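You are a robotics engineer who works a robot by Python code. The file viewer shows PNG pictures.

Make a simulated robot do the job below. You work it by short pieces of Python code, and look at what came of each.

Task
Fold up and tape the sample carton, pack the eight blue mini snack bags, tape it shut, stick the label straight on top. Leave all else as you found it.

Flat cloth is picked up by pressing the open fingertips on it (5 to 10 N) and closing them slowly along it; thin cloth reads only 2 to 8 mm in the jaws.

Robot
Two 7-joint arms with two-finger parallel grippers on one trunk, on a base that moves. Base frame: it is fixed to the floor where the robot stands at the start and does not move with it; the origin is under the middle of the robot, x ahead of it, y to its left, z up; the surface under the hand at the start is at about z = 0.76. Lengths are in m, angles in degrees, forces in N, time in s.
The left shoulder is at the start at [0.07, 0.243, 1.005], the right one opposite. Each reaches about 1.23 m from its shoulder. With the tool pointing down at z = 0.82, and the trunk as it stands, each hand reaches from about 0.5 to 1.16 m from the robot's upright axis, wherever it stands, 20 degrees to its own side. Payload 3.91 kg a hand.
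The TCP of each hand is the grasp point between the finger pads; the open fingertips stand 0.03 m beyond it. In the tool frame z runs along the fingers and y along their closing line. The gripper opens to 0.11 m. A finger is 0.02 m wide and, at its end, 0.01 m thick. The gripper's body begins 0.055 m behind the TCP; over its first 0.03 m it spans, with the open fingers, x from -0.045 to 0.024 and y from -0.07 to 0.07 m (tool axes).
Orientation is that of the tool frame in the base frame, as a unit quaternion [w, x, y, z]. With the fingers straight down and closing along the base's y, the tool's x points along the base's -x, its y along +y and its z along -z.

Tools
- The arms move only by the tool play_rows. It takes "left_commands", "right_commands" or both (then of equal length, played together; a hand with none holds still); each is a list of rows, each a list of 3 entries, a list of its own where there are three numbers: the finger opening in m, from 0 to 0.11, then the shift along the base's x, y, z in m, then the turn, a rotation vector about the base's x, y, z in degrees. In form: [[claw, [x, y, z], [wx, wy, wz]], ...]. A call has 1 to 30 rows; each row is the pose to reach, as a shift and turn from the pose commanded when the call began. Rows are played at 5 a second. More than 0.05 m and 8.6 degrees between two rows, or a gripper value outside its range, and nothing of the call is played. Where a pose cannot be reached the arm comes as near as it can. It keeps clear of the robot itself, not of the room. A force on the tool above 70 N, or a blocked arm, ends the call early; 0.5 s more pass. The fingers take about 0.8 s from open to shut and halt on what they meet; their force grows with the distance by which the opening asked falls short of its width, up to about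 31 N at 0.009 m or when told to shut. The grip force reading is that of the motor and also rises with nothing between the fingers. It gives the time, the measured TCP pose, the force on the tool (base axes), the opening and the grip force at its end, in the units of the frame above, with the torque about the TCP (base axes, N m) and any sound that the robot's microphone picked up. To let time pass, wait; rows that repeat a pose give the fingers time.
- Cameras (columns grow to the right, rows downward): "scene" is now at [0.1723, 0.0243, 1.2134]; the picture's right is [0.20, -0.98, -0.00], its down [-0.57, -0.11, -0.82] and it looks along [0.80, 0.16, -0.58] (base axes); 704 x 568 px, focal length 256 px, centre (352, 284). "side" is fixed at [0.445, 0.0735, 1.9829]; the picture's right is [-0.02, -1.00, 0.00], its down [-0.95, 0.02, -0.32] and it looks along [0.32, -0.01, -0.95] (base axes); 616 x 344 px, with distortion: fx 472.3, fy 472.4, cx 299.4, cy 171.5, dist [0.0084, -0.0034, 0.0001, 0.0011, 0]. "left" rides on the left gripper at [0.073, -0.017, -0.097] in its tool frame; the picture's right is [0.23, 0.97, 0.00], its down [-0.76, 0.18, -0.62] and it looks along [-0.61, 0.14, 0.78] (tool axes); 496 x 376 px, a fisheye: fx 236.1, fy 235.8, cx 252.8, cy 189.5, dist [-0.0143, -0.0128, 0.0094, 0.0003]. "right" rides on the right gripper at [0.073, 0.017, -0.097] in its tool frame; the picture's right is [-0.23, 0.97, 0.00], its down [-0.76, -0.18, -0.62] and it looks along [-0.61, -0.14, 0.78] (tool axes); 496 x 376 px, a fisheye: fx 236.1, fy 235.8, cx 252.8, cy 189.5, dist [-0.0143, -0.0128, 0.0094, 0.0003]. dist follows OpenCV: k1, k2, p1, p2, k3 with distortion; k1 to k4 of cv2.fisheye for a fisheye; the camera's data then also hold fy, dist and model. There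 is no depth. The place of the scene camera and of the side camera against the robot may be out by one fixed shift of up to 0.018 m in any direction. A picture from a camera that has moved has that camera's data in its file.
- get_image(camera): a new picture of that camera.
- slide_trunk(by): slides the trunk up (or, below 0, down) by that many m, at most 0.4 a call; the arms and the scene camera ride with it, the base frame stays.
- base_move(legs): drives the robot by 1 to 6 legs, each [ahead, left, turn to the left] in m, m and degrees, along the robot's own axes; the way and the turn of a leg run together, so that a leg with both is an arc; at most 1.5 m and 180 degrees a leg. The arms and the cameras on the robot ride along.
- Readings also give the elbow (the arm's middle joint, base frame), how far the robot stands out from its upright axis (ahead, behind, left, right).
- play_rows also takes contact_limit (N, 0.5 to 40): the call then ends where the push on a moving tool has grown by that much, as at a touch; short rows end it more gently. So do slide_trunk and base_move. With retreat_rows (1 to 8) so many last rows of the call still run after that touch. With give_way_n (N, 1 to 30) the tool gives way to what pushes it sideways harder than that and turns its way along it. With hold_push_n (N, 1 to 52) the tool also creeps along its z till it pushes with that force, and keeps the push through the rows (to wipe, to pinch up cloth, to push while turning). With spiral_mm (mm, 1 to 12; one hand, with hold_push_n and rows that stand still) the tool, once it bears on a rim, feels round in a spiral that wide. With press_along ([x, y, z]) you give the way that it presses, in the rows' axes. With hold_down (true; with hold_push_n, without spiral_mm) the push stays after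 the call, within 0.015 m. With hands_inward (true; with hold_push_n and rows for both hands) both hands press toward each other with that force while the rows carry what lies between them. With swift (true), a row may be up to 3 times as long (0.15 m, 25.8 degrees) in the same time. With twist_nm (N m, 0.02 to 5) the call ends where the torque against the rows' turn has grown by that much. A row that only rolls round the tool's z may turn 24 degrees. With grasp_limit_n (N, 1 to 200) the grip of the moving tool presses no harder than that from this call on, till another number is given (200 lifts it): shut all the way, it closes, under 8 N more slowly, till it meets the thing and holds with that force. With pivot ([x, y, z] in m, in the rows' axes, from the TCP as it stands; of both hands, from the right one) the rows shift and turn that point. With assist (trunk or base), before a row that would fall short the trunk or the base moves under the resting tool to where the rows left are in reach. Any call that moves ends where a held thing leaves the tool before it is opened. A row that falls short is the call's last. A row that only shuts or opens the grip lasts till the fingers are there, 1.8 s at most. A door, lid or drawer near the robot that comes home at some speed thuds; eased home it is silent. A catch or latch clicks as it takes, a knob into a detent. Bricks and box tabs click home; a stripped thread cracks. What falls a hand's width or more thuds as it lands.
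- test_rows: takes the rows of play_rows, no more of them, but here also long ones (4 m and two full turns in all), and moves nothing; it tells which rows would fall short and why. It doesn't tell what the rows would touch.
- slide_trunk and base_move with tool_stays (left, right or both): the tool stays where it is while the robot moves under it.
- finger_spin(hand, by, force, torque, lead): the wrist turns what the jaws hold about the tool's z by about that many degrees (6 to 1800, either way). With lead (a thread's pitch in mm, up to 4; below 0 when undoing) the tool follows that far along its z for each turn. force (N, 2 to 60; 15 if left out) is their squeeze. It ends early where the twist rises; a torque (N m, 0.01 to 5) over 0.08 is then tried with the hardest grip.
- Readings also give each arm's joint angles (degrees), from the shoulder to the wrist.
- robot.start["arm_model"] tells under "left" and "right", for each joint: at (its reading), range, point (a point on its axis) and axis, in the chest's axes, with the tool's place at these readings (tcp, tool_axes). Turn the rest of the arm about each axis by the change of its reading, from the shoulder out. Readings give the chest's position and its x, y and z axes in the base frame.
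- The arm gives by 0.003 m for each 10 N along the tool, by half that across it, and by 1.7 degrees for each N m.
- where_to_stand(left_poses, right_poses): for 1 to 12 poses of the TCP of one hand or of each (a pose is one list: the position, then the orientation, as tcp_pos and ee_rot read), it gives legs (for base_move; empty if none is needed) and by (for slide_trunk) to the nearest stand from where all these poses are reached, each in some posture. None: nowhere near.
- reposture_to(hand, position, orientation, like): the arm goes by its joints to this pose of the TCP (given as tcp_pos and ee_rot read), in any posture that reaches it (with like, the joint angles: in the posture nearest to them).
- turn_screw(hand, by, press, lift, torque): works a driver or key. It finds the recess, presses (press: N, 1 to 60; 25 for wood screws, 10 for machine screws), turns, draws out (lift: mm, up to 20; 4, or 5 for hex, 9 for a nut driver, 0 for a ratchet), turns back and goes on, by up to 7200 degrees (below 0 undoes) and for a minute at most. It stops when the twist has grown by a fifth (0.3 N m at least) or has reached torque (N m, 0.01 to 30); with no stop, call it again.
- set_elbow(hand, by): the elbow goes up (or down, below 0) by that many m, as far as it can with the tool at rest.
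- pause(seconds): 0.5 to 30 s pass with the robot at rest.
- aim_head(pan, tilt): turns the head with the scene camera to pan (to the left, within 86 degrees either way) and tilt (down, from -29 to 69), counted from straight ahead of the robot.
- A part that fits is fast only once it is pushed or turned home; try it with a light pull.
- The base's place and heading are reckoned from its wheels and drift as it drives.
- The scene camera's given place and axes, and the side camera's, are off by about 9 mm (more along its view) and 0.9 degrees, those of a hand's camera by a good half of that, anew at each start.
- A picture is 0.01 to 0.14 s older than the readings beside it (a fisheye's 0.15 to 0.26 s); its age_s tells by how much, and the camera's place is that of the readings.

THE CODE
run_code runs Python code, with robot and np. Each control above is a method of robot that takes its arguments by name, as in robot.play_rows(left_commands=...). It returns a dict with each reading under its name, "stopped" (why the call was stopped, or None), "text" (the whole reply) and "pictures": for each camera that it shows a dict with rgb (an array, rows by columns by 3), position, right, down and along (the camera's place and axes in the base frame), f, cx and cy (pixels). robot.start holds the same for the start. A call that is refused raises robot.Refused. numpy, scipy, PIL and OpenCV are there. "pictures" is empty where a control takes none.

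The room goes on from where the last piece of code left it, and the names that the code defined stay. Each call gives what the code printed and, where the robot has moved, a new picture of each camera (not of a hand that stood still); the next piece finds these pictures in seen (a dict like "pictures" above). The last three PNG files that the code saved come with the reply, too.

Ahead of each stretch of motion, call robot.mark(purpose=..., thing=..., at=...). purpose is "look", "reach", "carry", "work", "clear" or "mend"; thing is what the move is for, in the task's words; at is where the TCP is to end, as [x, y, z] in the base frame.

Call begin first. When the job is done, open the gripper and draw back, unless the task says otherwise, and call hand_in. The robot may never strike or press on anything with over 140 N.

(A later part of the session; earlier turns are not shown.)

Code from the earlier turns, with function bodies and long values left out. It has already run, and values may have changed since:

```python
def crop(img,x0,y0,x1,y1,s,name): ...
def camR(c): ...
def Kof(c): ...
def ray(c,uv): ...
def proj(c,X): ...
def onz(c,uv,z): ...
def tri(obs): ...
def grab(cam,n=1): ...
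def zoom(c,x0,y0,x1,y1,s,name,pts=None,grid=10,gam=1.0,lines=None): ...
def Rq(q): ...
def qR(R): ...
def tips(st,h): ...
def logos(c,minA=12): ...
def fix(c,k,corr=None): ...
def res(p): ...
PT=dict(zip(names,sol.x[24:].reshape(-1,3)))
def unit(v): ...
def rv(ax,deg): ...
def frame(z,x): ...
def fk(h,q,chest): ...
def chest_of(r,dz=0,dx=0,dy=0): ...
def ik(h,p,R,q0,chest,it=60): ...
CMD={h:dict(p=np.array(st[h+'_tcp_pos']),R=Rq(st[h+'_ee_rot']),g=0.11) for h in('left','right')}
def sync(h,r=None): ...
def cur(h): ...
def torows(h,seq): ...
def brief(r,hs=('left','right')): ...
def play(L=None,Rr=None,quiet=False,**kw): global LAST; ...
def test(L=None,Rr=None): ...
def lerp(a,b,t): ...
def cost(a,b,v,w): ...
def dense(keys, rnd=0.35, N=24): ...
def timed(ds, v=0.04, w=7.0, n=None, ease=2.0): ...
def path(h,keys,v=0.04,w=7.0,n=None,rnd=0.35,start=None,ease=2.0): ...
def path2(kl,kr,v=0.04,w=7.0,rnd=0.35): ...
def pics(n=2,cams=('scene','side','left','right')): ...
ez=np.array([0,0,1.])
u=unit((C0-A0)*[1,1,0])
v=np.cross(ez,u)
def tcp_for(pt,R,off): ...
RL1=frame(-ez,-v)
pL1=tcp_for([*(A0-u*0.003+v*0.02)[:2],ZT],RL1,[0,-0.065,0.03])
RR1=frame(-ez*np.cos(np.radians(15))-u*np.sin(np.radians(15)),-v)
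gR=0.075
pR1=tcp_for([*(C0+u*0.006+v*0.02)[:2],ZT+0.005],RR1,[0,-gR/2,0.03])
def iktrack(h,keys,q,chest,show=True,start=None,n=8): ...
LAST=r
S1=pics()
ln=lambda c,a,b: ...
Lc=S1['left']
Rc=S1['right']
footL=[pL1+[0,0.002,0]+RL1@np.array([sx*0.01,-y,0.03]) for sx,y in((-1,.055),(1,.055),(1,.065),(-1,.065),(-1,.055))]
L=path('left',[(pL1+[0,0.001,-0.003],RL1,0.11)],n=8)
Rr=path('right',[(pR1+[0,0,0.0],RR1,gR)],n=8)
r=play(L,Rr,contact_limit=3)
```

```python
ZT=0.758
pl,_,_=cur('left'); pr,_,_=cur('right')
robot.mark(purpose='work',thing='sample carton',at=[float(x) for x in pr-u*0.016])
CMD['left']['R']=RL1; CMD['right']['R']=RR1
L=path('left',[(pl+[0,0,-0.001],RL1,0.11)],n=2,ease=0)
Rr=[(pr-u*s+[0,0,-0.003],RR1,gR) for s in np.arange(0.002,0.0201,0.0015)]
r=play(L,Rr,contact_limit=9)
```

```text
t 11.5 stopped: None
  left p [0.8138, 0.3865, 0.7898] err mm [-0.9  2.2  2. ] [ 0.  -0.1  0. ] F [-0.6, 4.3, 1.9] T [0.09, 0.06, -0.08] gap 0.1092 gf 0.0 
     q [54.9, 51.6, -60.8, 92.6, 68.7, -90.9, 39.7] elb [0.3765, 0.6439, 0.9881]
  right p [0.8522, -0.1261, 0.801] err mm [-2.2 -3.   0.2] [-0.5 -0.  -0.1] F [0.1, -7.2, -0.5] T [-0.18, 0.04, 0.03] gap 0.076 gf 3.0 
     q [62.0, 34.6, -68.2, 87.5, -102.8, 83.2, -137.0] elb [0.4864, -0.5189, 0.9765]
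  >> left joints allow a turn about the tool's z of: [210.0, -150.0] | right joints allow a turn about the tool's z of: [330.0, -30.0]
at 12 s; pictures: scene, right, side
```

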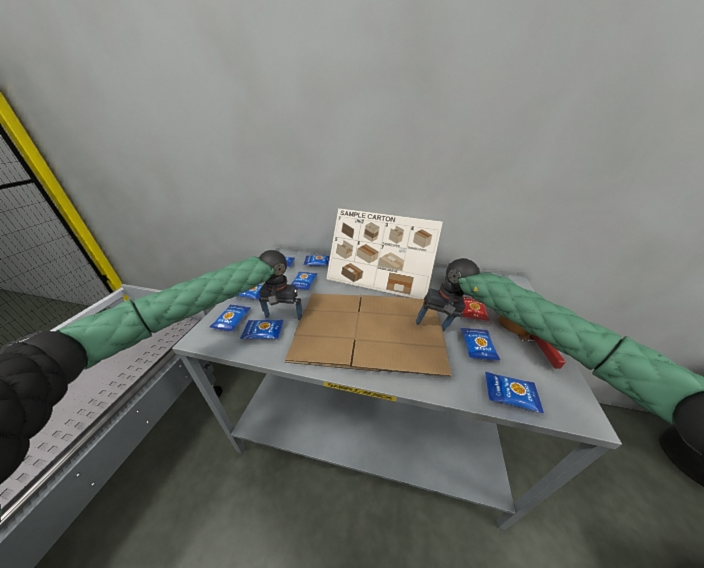

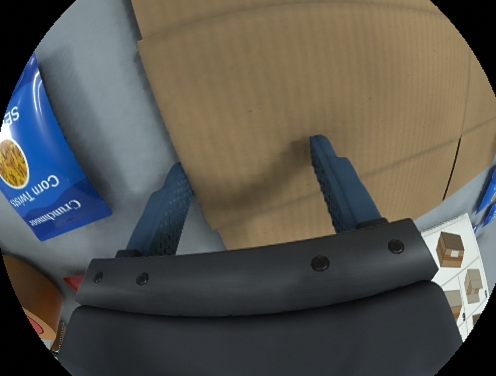

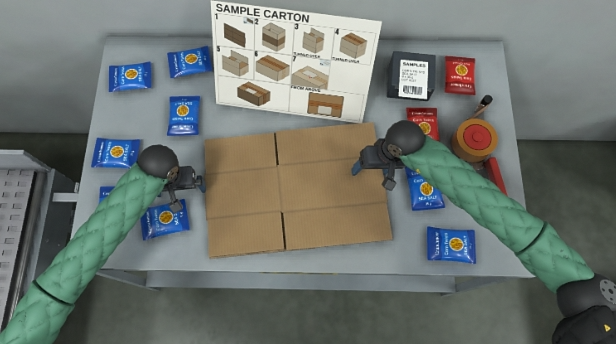

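```python
pr0,_,_=cur('right'); th0=np.radians(2.3)
arc=lambda th,extra=0: pr0+0.2*((np.cos(np.radians(th))-np.cos(th0))*u+(np.sin(np.radians(th))-np.sin(th0))*ez)+extra*u
robot.mark(purpose='work',thing='sample carton',at=[float(x) for x in arc(20)])
Rr=[(arc(t),RR1,gR) for t in np.linspace(3.5,20,12)]
r=play(None,Rr,contact_limit=18); brief(r,['left'])
```

```text
t 14.4 stopped: None
  right p [0.8538, -0.1159, 0.8634] err mm [ 0.3 -4.7  2.2] [-1.1 -0.1 -0.2] F [1.7, -15.1, 1.1] T [-0.59, -0.06, -0.01] gap 0.0776 gf 7.1 
     q [65.4, 34.4, -67.4, 89.6, -101.1, 87.1, -134.2] elb [0.4985, -0.5208, 1.0053]
  >> right joints allow a turn about the tool's z of: [320.0, -30.0]
t 14.4 stopped: None
  left p [0.8137, 0.3873, 0.7897] err mm [-1.   3.   1.9] [0.1 0.  0. ] F [-1.6, 10.3, 4.1] T [0.05, 0.01, 0.02] gap 0.1082 gf 0.0 
     q [54.9, 51.6, -60.7, 92.6, 68.7, -90.9, 39.7] elb [0.3765, 0.6439, 0.9881]
  >> right joints allow a turn about the tool's z of: [320.0, -30.0]
at 14 s; pictures: scene, right, side
```

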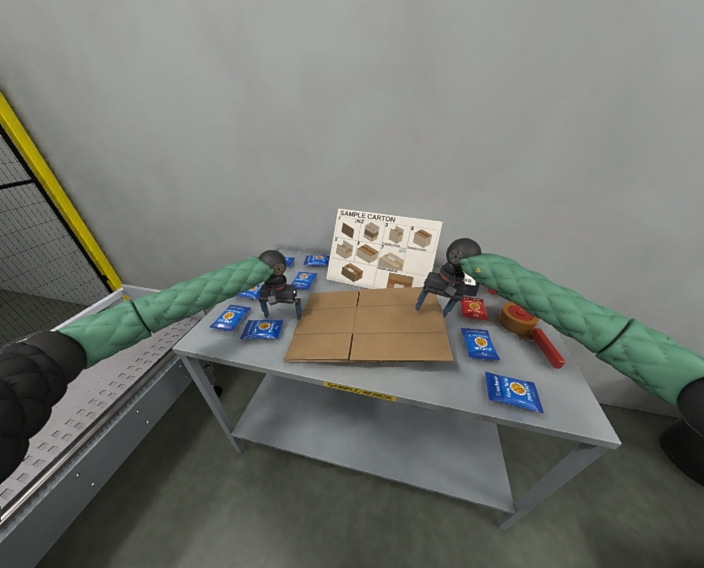

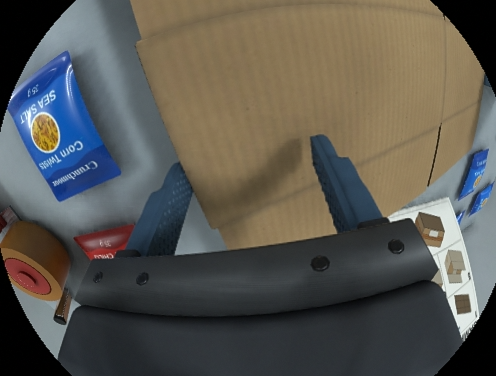

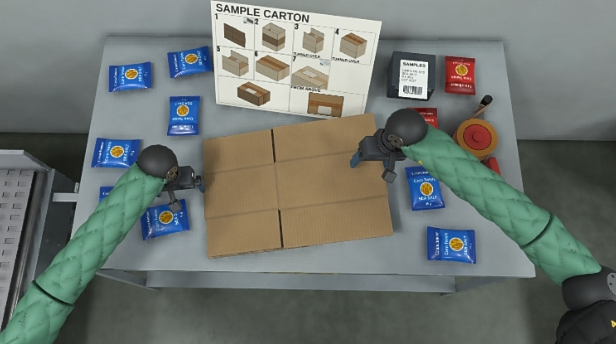

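```python
S2=pics()
zoom(S2['scene'],275,275,475,380,6.5,'a.png',gam=0.8)
zoom(S2['side'],190,100,410,270,6,'b.png')
zoom(S2['left'],0,0,260,300,4,'c.png',gam=0.8)
```

```text
at 14 s; pictures: a.png, b.png, c.png
```

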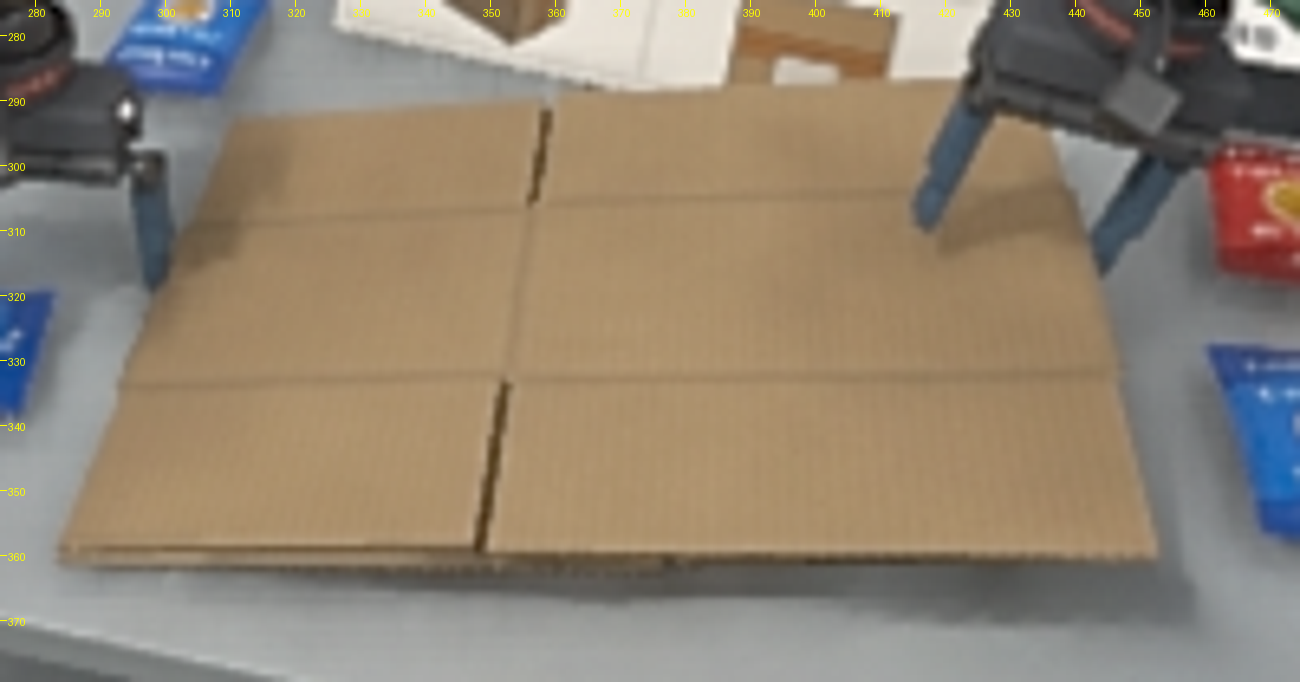

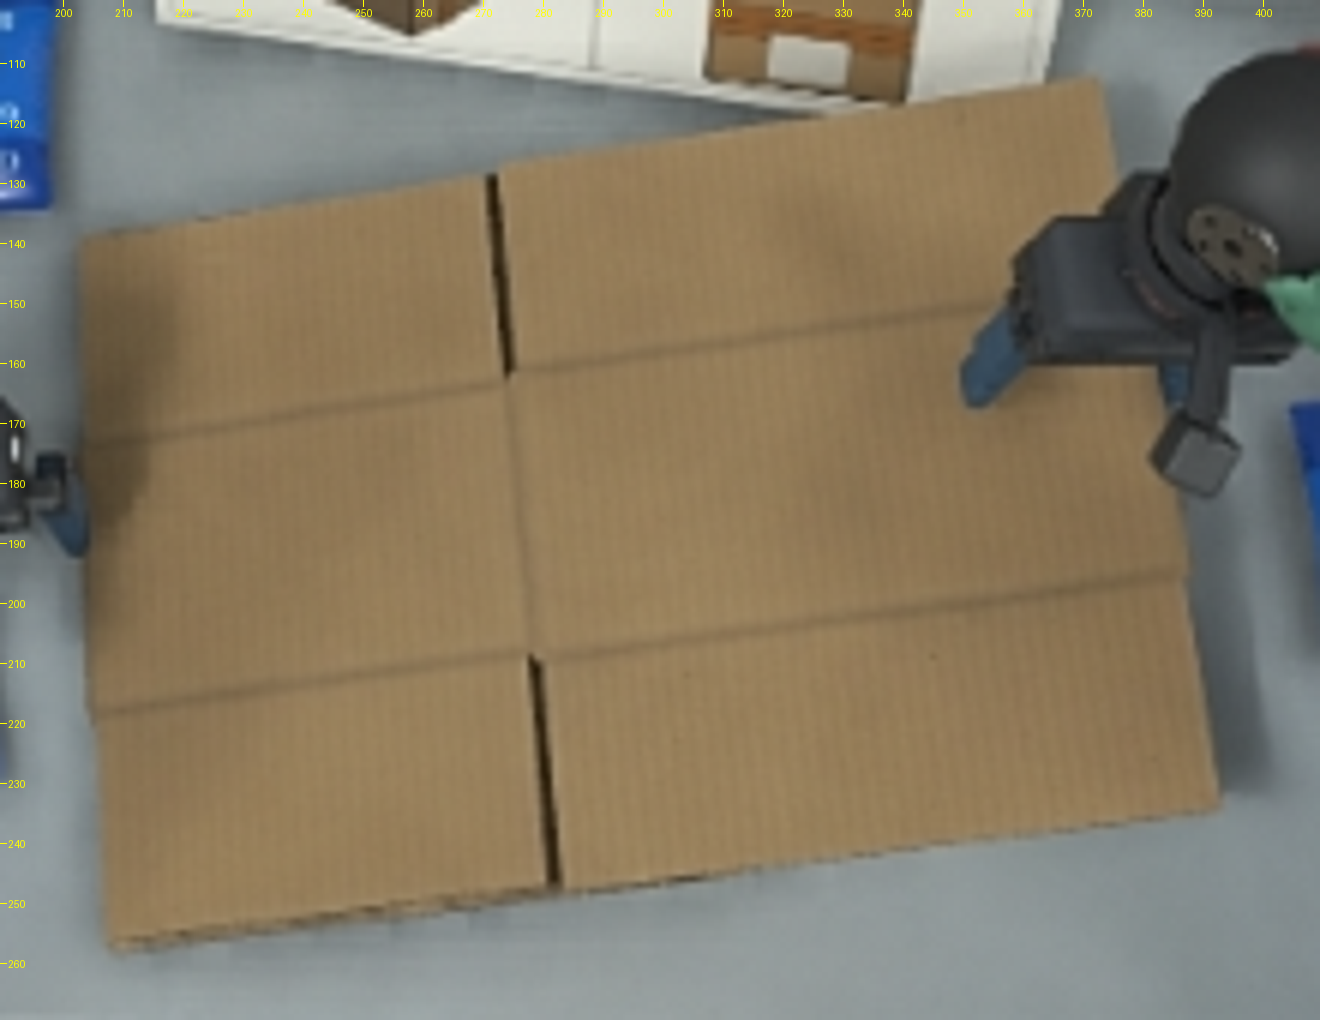

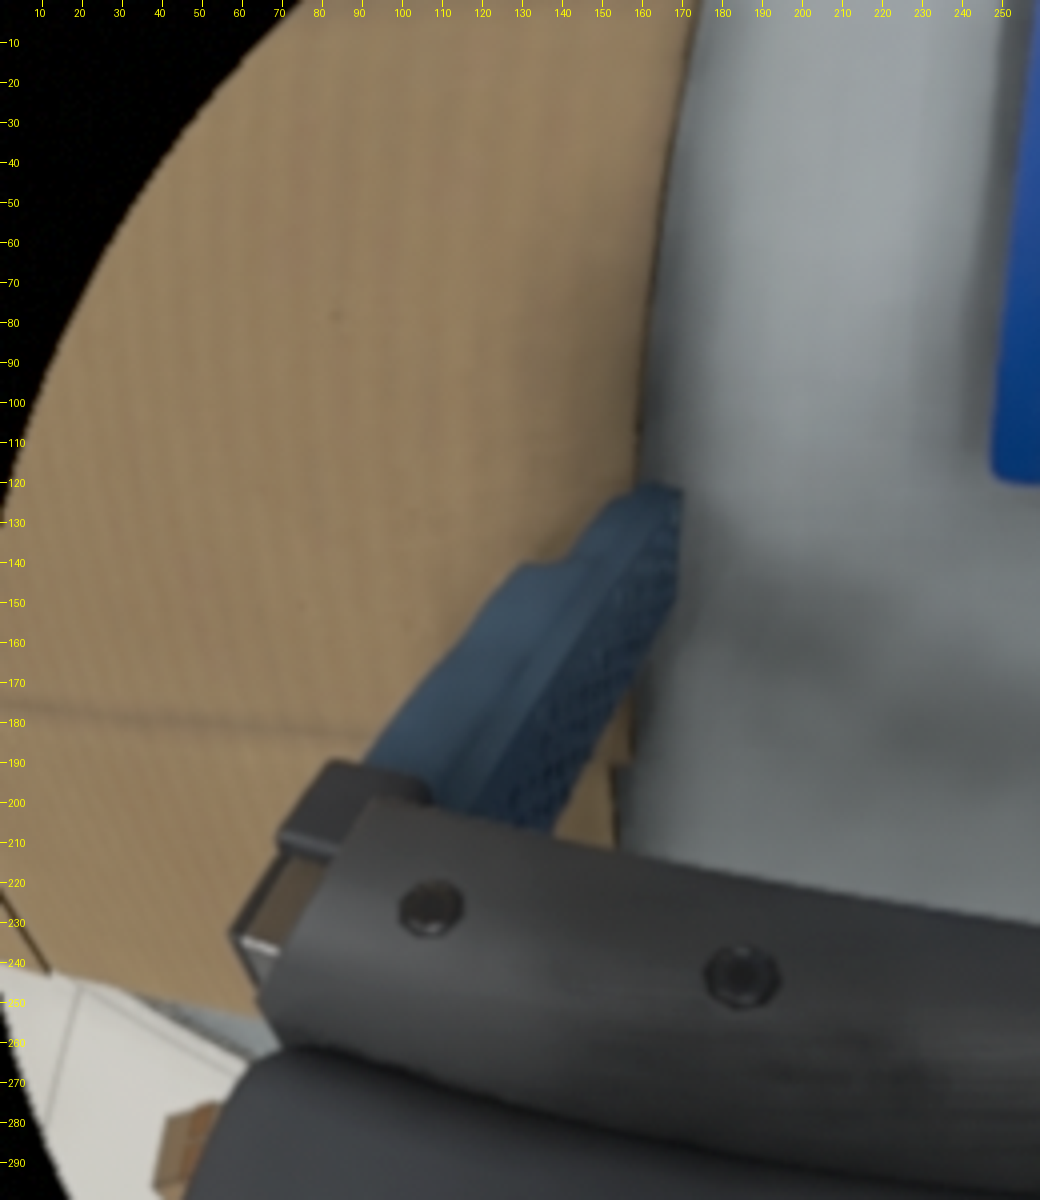

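```python
robot.mark(purpose='work',thing='sample carton',at=[float(x) for x in arc(45,0.004)])
Rr=[(arc(t,0.004*(t-20)/25),RR1,gR) for t in np.linspace(21.5,45,18)]
r=play(None,Rr,contact_limit=22); brief(r,['left'])
```

```text
t 18.4 stopped: None
  right p [0.8492, -0.0701, 0.9365] err mm [-1.  -1.3  2.3] [-0.4 -0.1 -0.2] F [0.7, -5.1, 1.7] T [-0.15, -0.01, 0.01] gap 0.0759 gf 2.3 
     q [69.6, 31.4, -66.2, 91.1, -98.6, 90.8, -129.2] elb [0.5246, -0.4952, 1.029]
  >> right joints allow a turn about the tool's z of: [310.0, -40.0]
t 18.4 stopped: None
  left p [0.8143, 0.3871, 0.7887] err mm [-0.4  2.8  0.9] [ 0.   0.  -0.1] F [-1.0, 6.0, 4.3] T [0.26, 0.1, -0.08] gap 0.109 gf 0.1 
     q [54.9, 51.5, -60.8, 92.6, 68.7, -90.9, 39.7] elb [0.3744, 0.6428, 0.991]
  >> right joints allow a turn about the tool's z of: [310.0, -40.0]
at 18 s; pictures: scene, right, side
```

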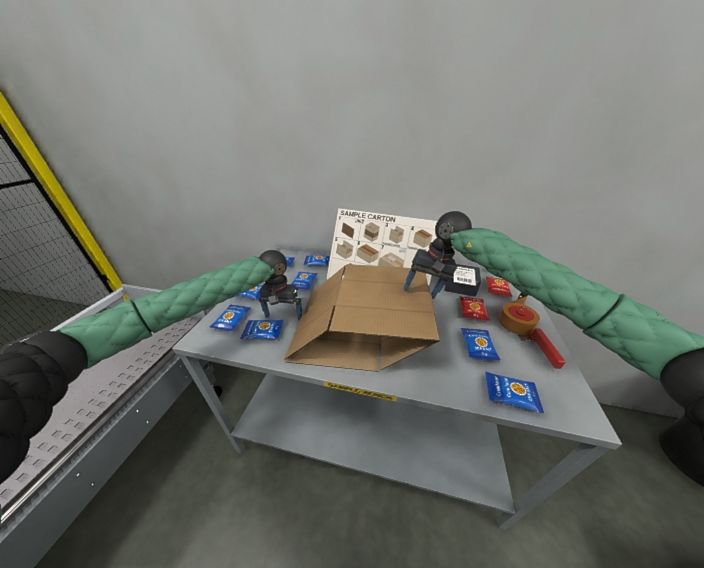

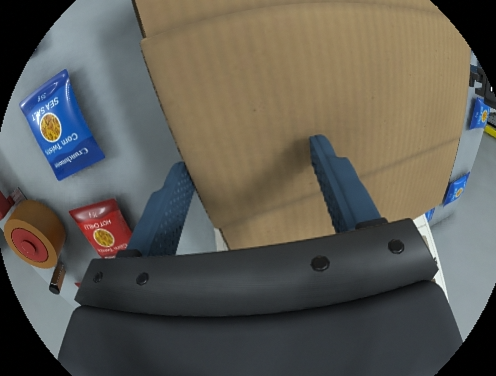

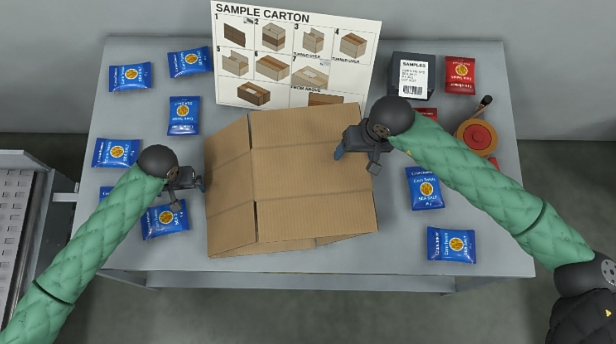

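```python
S3=pics(3)
zoom(S3['right'],0,160,130,310,7,'a.png',gam=0.7)
robot.mark(purpose='work',thing='sample carton',at=[float(x) for x in arc(82,0.004)])
Rr=[(arc(t,0.004),RR1,gR) for t in np.linspace(47,82,14)]
r=play(None,Rr); brief(r,['left'])
```

```text
t 21.6 stopped: None
  right p [0.841, 0.045, 0.9916] err mm [-0.4  0.6  0.8] [-0.3 -0.1 -0.2] F [0.1, -1.7, 0.1] T [-0.14, 0.0, 0.02] gap 0.0758 gf 0.8 
     q [73.6, 21.8, -66.4, 88.3, -98.8, 93.4, -122.1] elb [0.57, -0.4136, 1.0547]
  >> right joints allow a turn about the tool's z of: [300.0, -50.0]
t 21.6 stopped: None
  left p [0.8138, 0.3862, 0.7899] err mm [-0.9  1.9  2.1] [0. 0. 0.] F [-1.0, 2.9, 3.3] T [0.03, 0.0, 0.01] gap 0.1094 gf 0.1 
     q [54.9, 51.4, -60.8, 92.7, 68.6, -90.9, 40.0] elb [0.3778, 0.6449, 0.994]
  >> right joints allow a turn about the tool's z of: [300.0, -50.0]
at 22 s; pictures: scene, right, side, a.png
```

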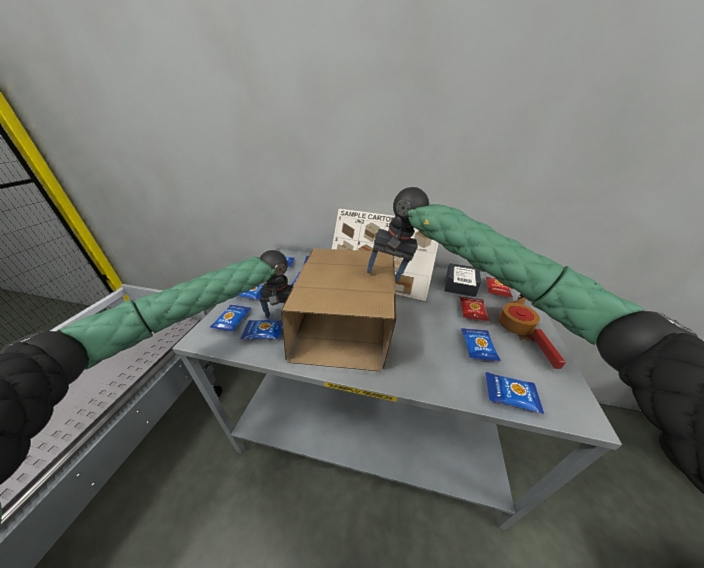

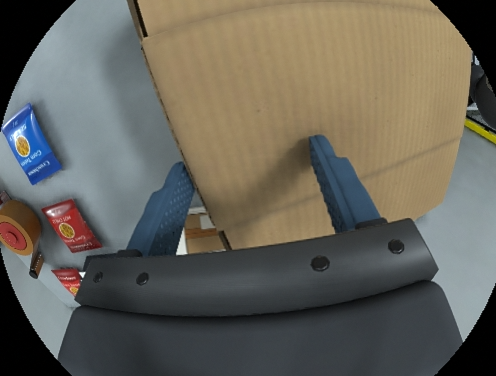

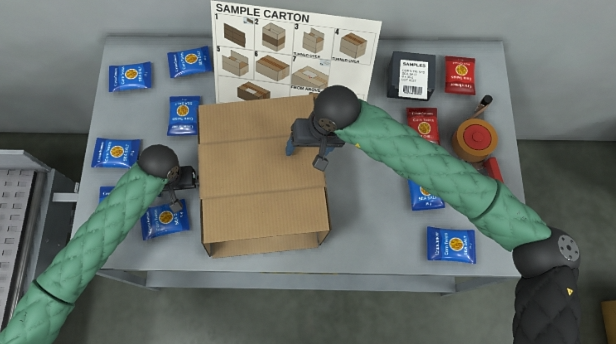

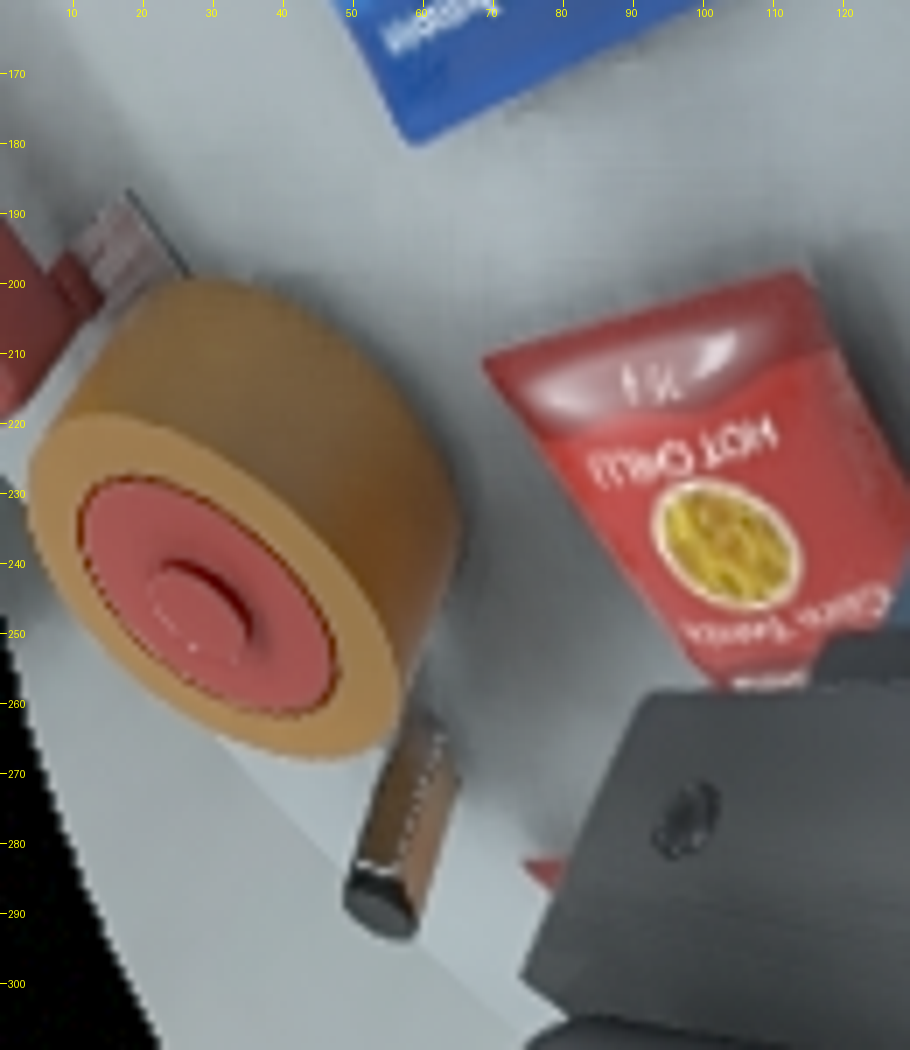

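```python
S4=pics(3)
def pitched(deg,roll=0): 
    z=v*np.cos(np.radians(deg))-ez*np.sin(np.radians(deg))
    return rv(v,roll)@frame(z,-ez-v)
pl,_,_=cur('left'); pr,_,_=cur('right')
RG=pitched(30)
kr=[(pr+u*0.07+[0,0,0.012],RR1,gR),(np.array([0.66,-0.07,1.04]),pitched(70),0.07),(np.array([0.56,-0.02,0.93]),RG,0.06)]
kl=[(pl+[-0.02,0.02,0.10],RL1,0.11),(np.array([0.62,0.38,0.95]),pitched(60),0.08),(np.array([0.54,0.28,0.93]),RG,0.06)]
Rr=path('right',kr[:1],v=0.015,ease=1); Rr+=path('right',kr[1:],start=Rr[-1],ease=1)
L=[cur('left')]*4+path('left',kl,n=len(Rr)-4)
print(len(Rr),len(L),max(cost(L[i],L[i+1],.05,8.6) for i in range(len(L)-1)))
test(L,Rr)
for h,k in(('left',kl),('right',kr)): iktrack(h,k,LAST[h+'_joint angles'],chest_of(LAST))
```

```text
18 18 0.7612485491948014
left hand would fall short: row 15, 16, 17, 18 (row 15: joint 4 at its end (1 is at the shoulder); short by 0.007 m and 2.0 degrees; the last pose is in reach with the trunk moved by 0.1 m; with assist the robot looks for a place from which the rows are in reach)
left [0.795 0.404 0.888] q [ 63.  56. -65.  97.  76. -94.  41.] worst 0.0 0.0 elbow [0.37 0.67 1.05] wrist [0.79 0.4  1.08]
left [0.62 0.38 0.95] q [ 58.  77. -65. 134.  54. -76.  63.] worst 0.0 0.0 elbow [0.21 0.76 1.12] wrist [0.53 0.37 1.11]
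left [0.54 0.28 0.93] q [ 41.  72. -68. 144.   2. -81.  85.] worst 0.0599 5.9 elbow [0.22 0.74 1.04] wrist [0.42 0.29 1.  ]
right [ 0.847 -0.025  1.003] q [  79.   29.  -74.   89.  -91.   88. -126.] worst 0.0 0.0 elbow [ 0.56 -0.47  1.11] wrist [ 0.85 -0.07  1.19]
right [ 0.66 -0.07  1.04] q [  90.   41.  -86.  125. -107.   89. -101.] worst 0.0 0.0 elbow [ 0.51 -0.57  1.19] wrist [ 0.6  -0.07  1.22]
right [ 0.56 -0.02  0.93] q [ 110.   17. -134.  141. -158.   91.  -44.] worst 0.0004 0.1 elbow [ 0.57 -0.38  1.34] wrist [ 0.4  -0.03  1.03]
at 22 s; pictures: scene, side
```

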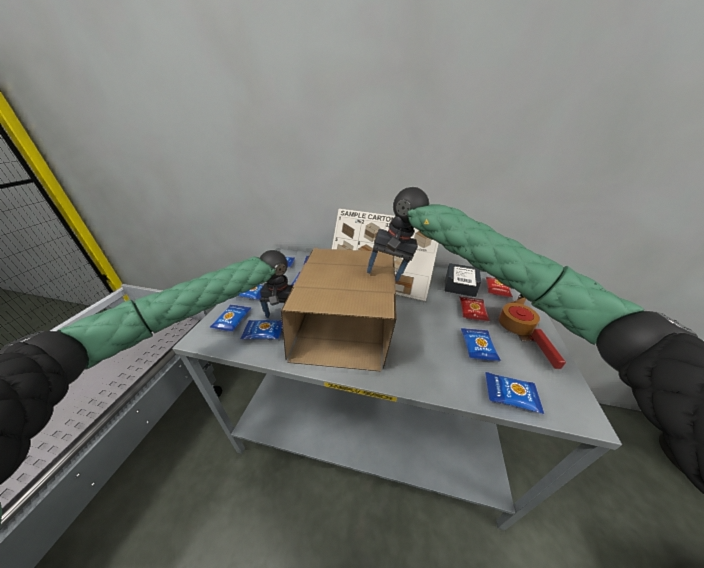

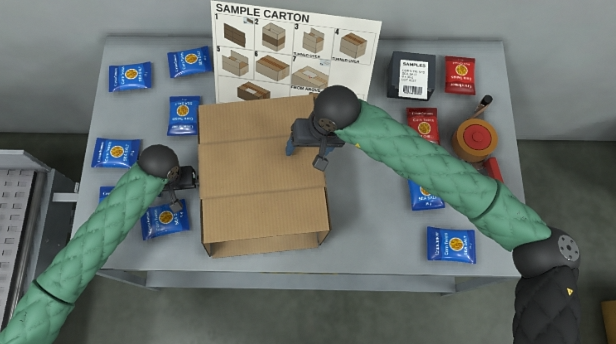

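```python
RG=pitched(40)
kr=[(pr+u*0.07+[0,0,0.012],RR1,gR),(np.array([0.68,-0.08,1.04]),pitched(70),0.07),(np.array([0.575,-0.05,0.95]),RG,0.06)]
kl=[(pl+[-0.02,0.02,0.10],RL1,0.11),(np.array([0.66,0.40,0.94]),pitched(65),0.08),(np.array([0.575,0.33,0.91]),RG,0.06)]
Rr=path('right',kr[:1],v=0.015,ease=1); Rr+=path('right',kr[1:],start=Rr[-1],ease=1)
L=[cur('left')]*4+path('left',kl,n=len(Rr)-4)
t_=test(L,Rr)
if 'every row' in t_['text']:
    robot.mark(purpose='reach',thing='short flaps of the sample carton',at=[0.575,-0.05,0.95])
    r=play(L,Rr)
```

```text
every row is in reach
t 26.2 stopped: None
  left p [0.5744, 0.3296, 0.9101] err mm [-0.6 -0.4  0.1] [-0.1  0.  -0.1] F [-1.0, -0.9, 0.4] T [0.0, -0.01, 0.01] gap 0.0601 gf 0.1 
     q [37.7, 75.4, -57.9, 144.6, 18.8, -73.9, 78.4] elb [0.1873, 0.7605, 1.063]
  right p [0.5745, -0.051, 0.9507] err mm [-0.5 -1.   0.7] [-0.3 -0.1 -0. ] F [0.3, 0.5, -0.2] T [0.06, -0.03, 0.02] gap 0.0601 gf 0.1 
     q [67.6, 39.4, -84.7, 142.2, -158.9, 100.1, -92.2] elb [0.4813, -0.5593, 1.0184]
  >> left joints allow a turn about the tool's z of: [260.0, -180.0] | right joints allow a turn about the tool's z of: [270.0, -140.0]
at 26 s; pictures: scene, right, left, side
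```

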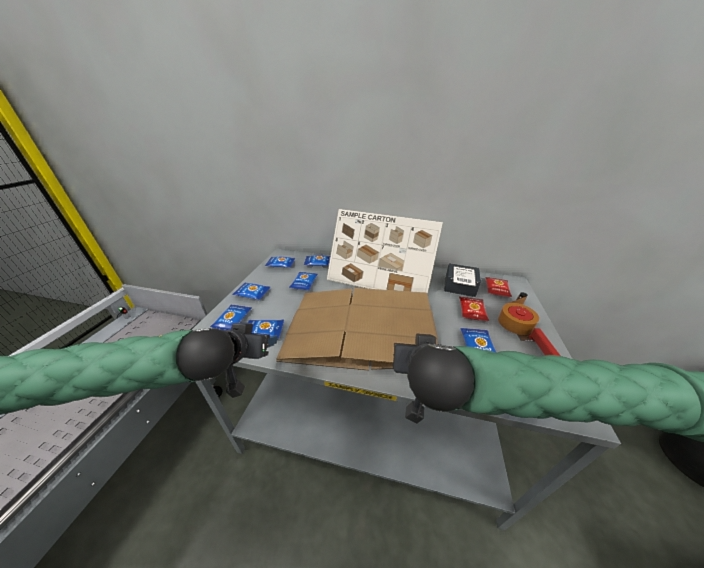

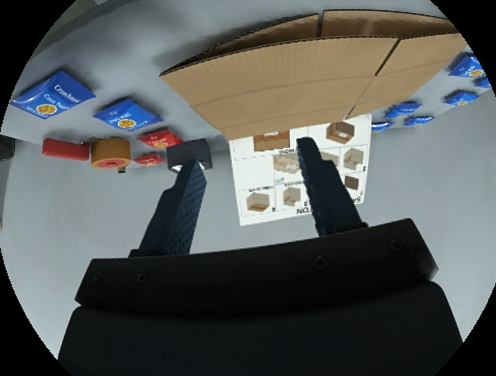

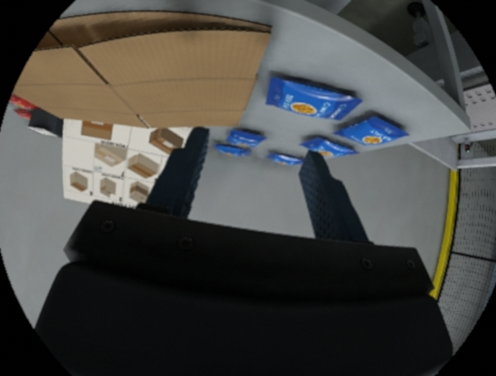

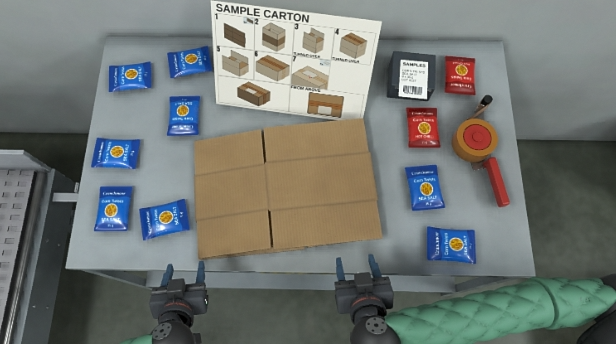

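```python
S5=pics(3)
zoom(S5['scene'],265,280,455,380,7,'a.png',gam=0.8)
zoom(S5['side'],185,105,395,270,6,'b.png')
zoom(S5['right'],140,0,496,150,4,'c.png',gam=0.7)
```

```text
at 26 s; pictures: a.png, b.png, c.png
```

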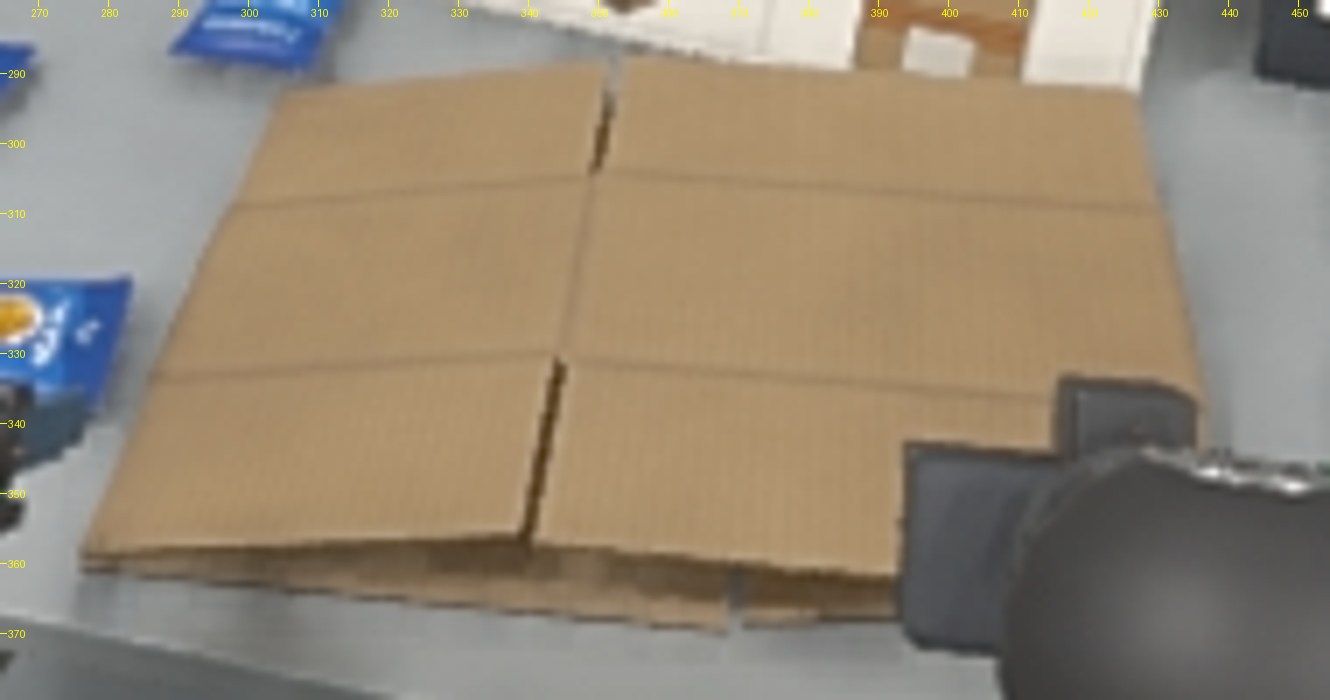

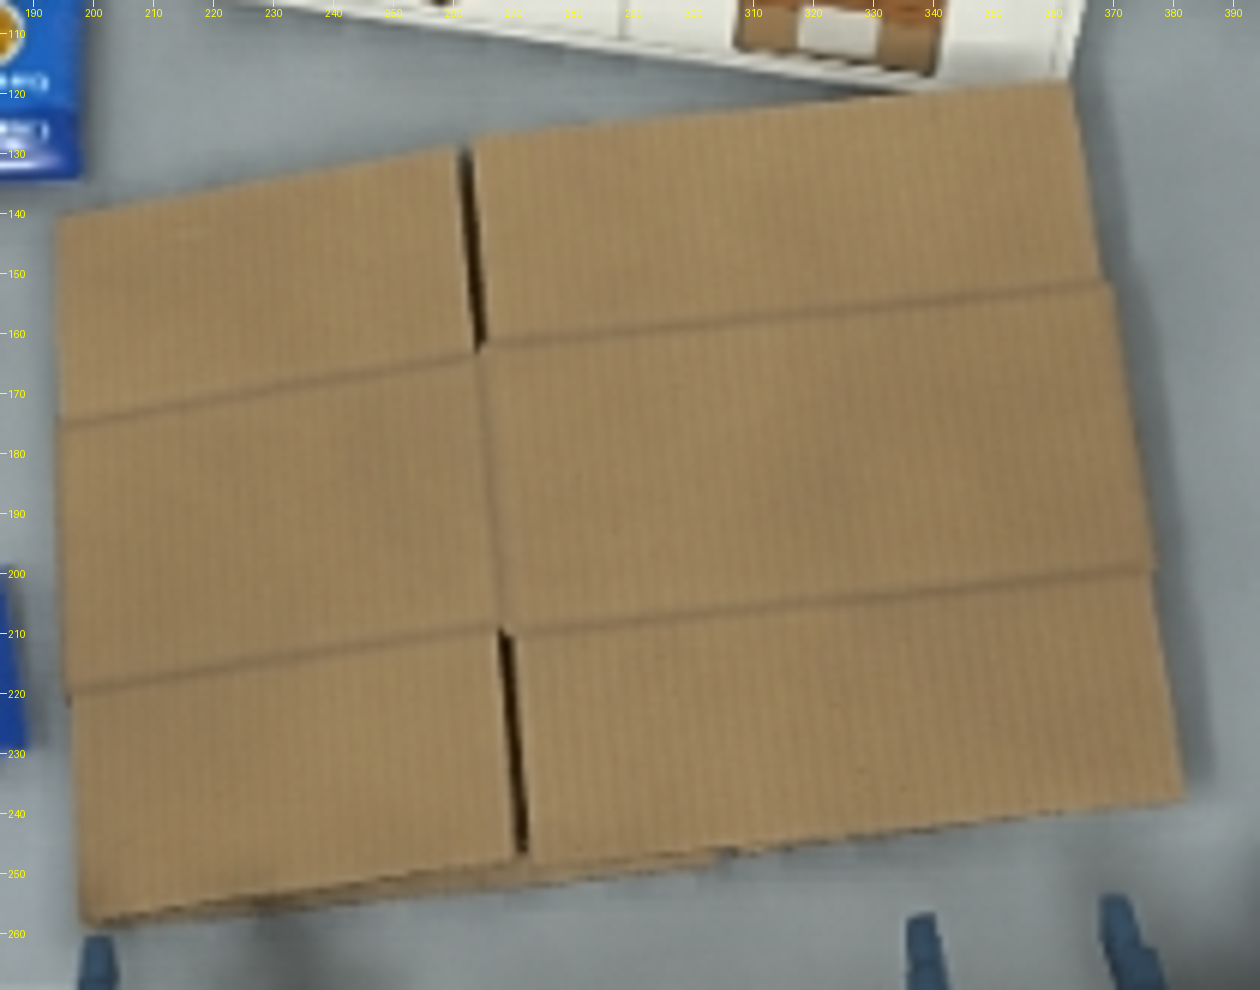

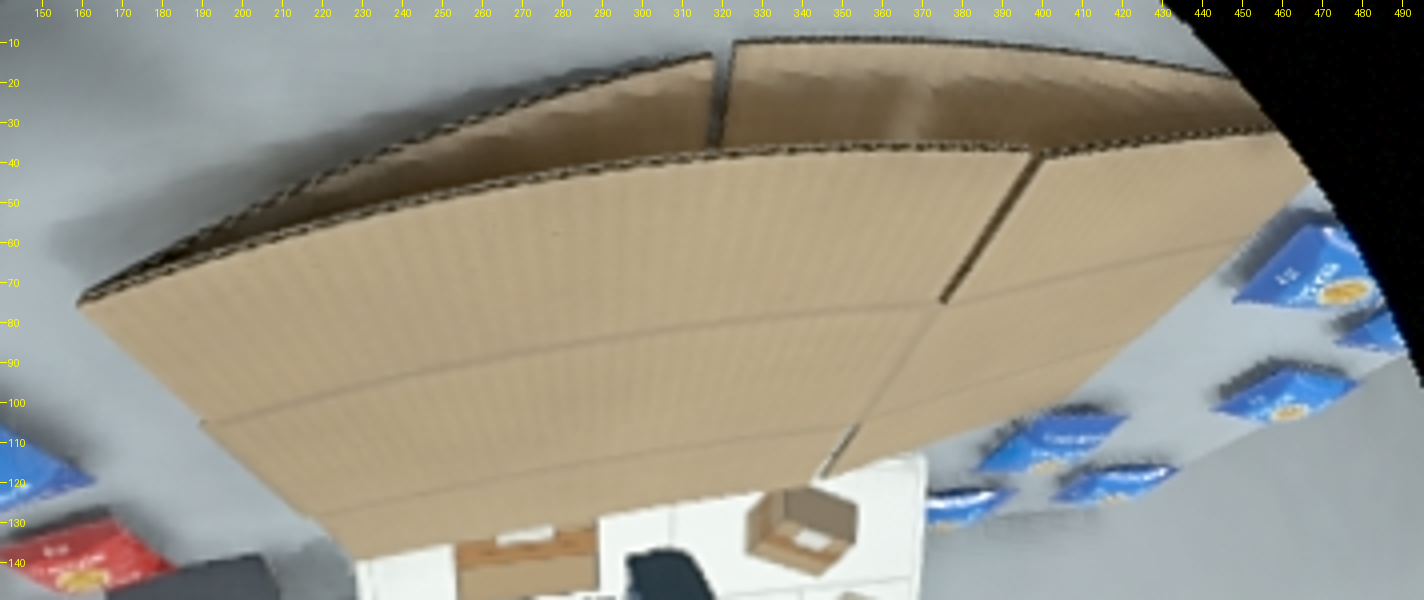

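```python
zoom(S5['left'],20,0,300,150,4.5,'a.png',gam=0.7)
zoom(S5['side'],440,85,530,220,8,'b.png',grid=5,gam=0.7)
zoom(S5['scene'],480,280,580,360,11,'c.png',grid=5,gam=0.7)
```

```text
at 26 s; pictures: a.png, b.png, c.png
```

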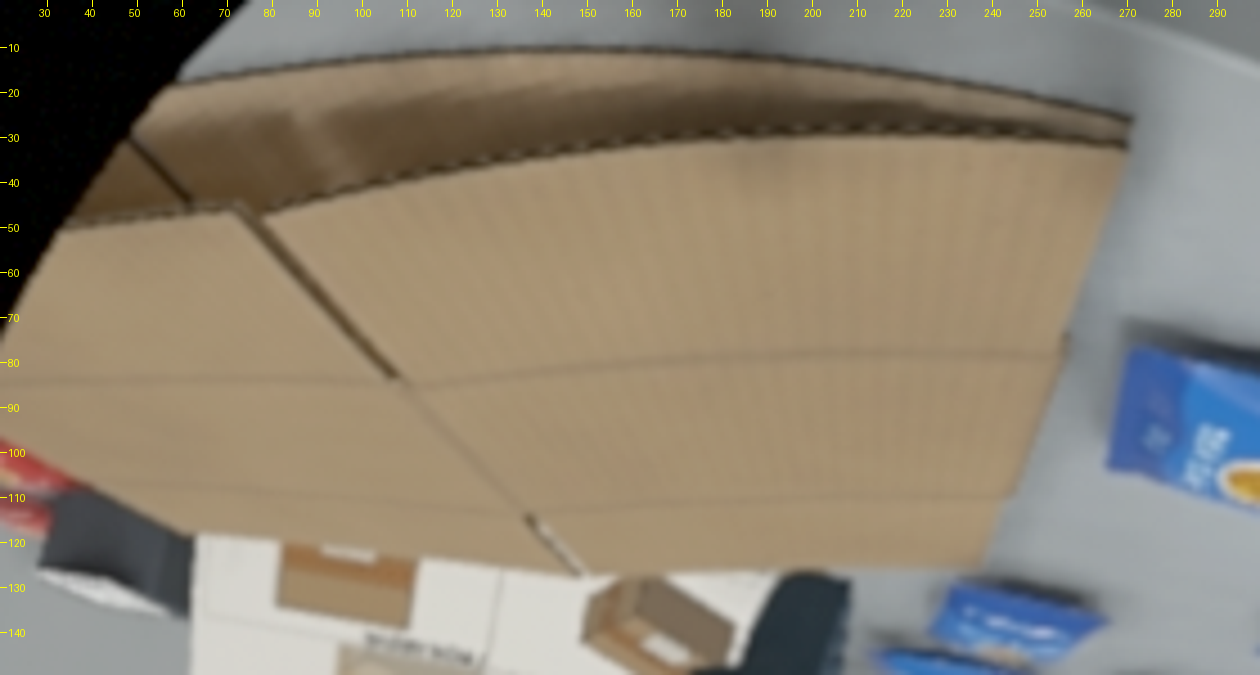

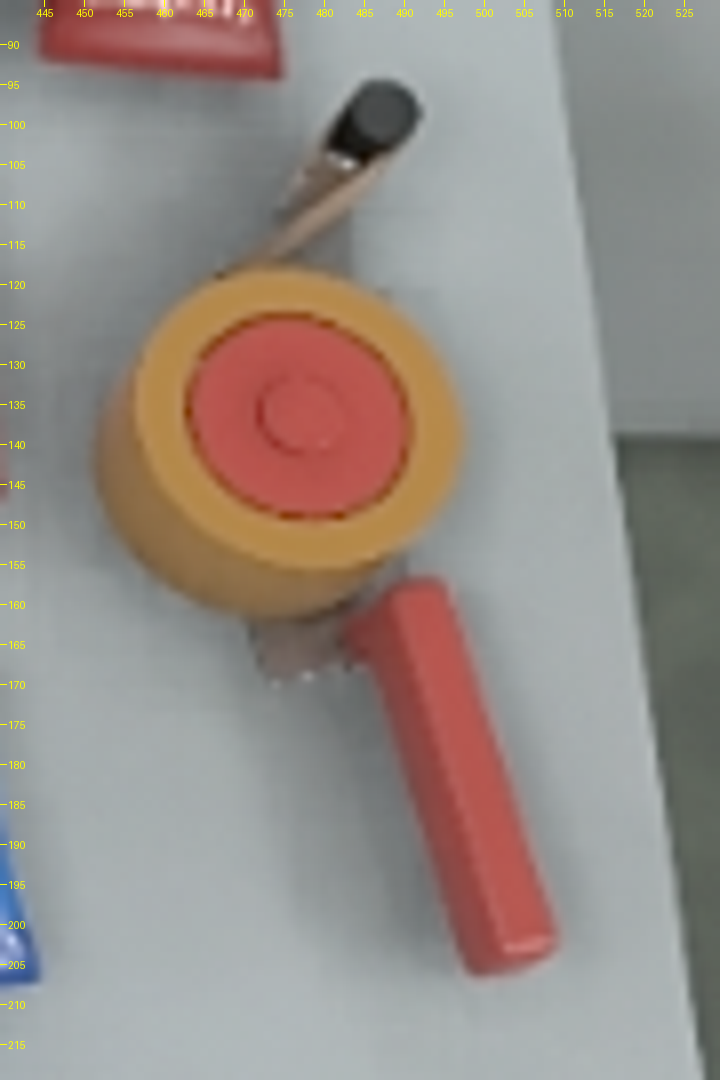

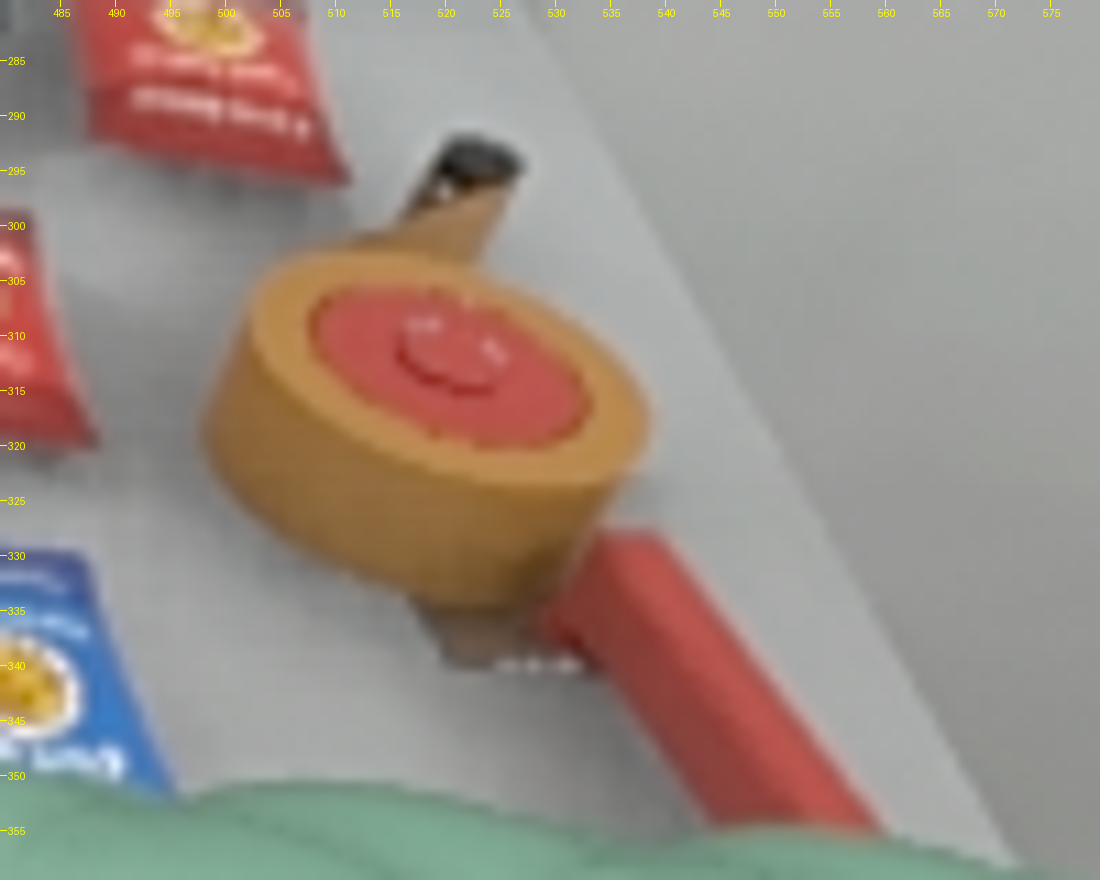

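```python
def T(S,**o):
    X,e=tri([(S[k],np.array(uv,float)) for k,uv in o.items()]); print(X,e); return X
nA=T(S5,side=(198,258),scene=(276,358.3),left=(270,31.5))
nAl=T(S5,scene=(276,360.8),left=(271,25.7))
nB1=T(S5,side=(270.6,247),scene=(339,355.8),left=(78,47.3),right=(400.5,38.5))
nB2=T(S5,side=(272.8,247),scene=(340.5,356.5),left=(71.5,45),right=(397.5,36.7))
nC=T(S5,side=(382,237.7),right=(159,75.5))
nD1=T(S5,scene=(368.3,369.5),right=(323,10))
nD2=T(S5,scene=(370.7,368.8),right=(317.5,13.3))
hA=T(S5,side=(195.3,219.7),scene=(285.7,333.7),left=(256.3,78))
hB=T(S5,side=(268.5,209.5),scene=(344.5,330.7),left=(108.5,84),right=(375.3,75))
hC=T(S5,side=(376.8,199),right=(189,105.5))
fA=T(S5,side=(194,140.5),scene=(304.3,292.3),left=(237.5,125.5))
fC=T(S5,side=(362.7,118),scene=(427,292.5),right=(228,139.5))
print('table edge',onz(S5['side'],[(65,268),(200,270.3),(300,272.3),(535,276.3)],ZT))
```

```text
[0.6316 0.3314 0.7652] [0.2, 0.0, 0.4]
[0.6269 0.3304 0.7608] [0.2, 0.6]
[0.6489 0.1426 0.8029] [0.1, 0.7, 0.4, 0.9]
[0.6468 0.1368 0.8027] [0.9, 0.6, 1.7, 0.6]
[ 0.666  -0.1376  0.8061] [0.2, 0.3]
[0.6507 0.0572 0.7603] [0.6, 1.3]
[0.6526 0.0502 0.7635] [0.8, 1.8]
[0.7322 0.3436 0.7637] [0.2, 0.1, 0.3]
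[0.7452 0.1476 0.8043] [0.1, 0.5, 0.4, 1.1]
[ 0.7668 -0.1337  0.8054] [0.7, 1.2]
[0.9571 0.3586 0.7657] [0.4, 0.3, 0.1]
[ 0.9969 -0.1134  0.805 ] [1.1, 0.5, 1.4]
table edge [[ 0.6148  0.6714  0.758 ]
 [ 0.6013  0.3258  0.758 ]
 [ 0.5908  0.0703  0.758 ]
 [ 0.5686 -0.5261  0.758 ]]
at 26 s; pictures: none, as the robot has not moved
```

```python
def T2(*o):
    X,e=tri([(c,np.array(uv,float)) for c,uv in o]); print(X,e); return X
gO=T2((S5['side'],(487.5,98.6)),(S5['scene'],(522.7,294.2)),(S3['right'],(54.3,290)))
gH=T2((S5['side'],(477.4,136.2)),(S5['scene'],(520.5,311.5)),(S3['right'],(28,247.8)))
gB=T2((S5['side'],(482.7,104.6)),(S5['scene'],(520,296.8)),(S3['right'],(53,283.3)))
for uv in[(488.3,158),(494.8,157),(509.5,202),(502.3,204)]: print(onz(S5['side'],[uv],0.802))
zoom(S3['right'],35,245,85,300,16,'a.png',grid=5,gam=0.6)
zoom(S5['right'],35,125,150,185,10,'b.png',grid=5,gam=0.6)
zoom(S5['side'],465,88,500,125,24,'c.png',grid=5,gam=0.7)
```

```text
[ 1.0448 -0.4569  0.8128] [0.3, 0.9, 1.4]
[ 0.9318 -0.4119  0.8169] [0.2, 0.5, 1.0]
[ 1.027  -0.4421  0.8117] [0.4, 0.8, 1.2]
[[ 0.875  -0.4376  0.802 ]]
[[ 0.8774 -0.4553  0.802 ]]
[[ 0.753  -0.4737  0.802 ]]
[[ 0.748  -0.4544  0.802 ]]
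at 26 s; pictures: a.png, b.png, c.png
```

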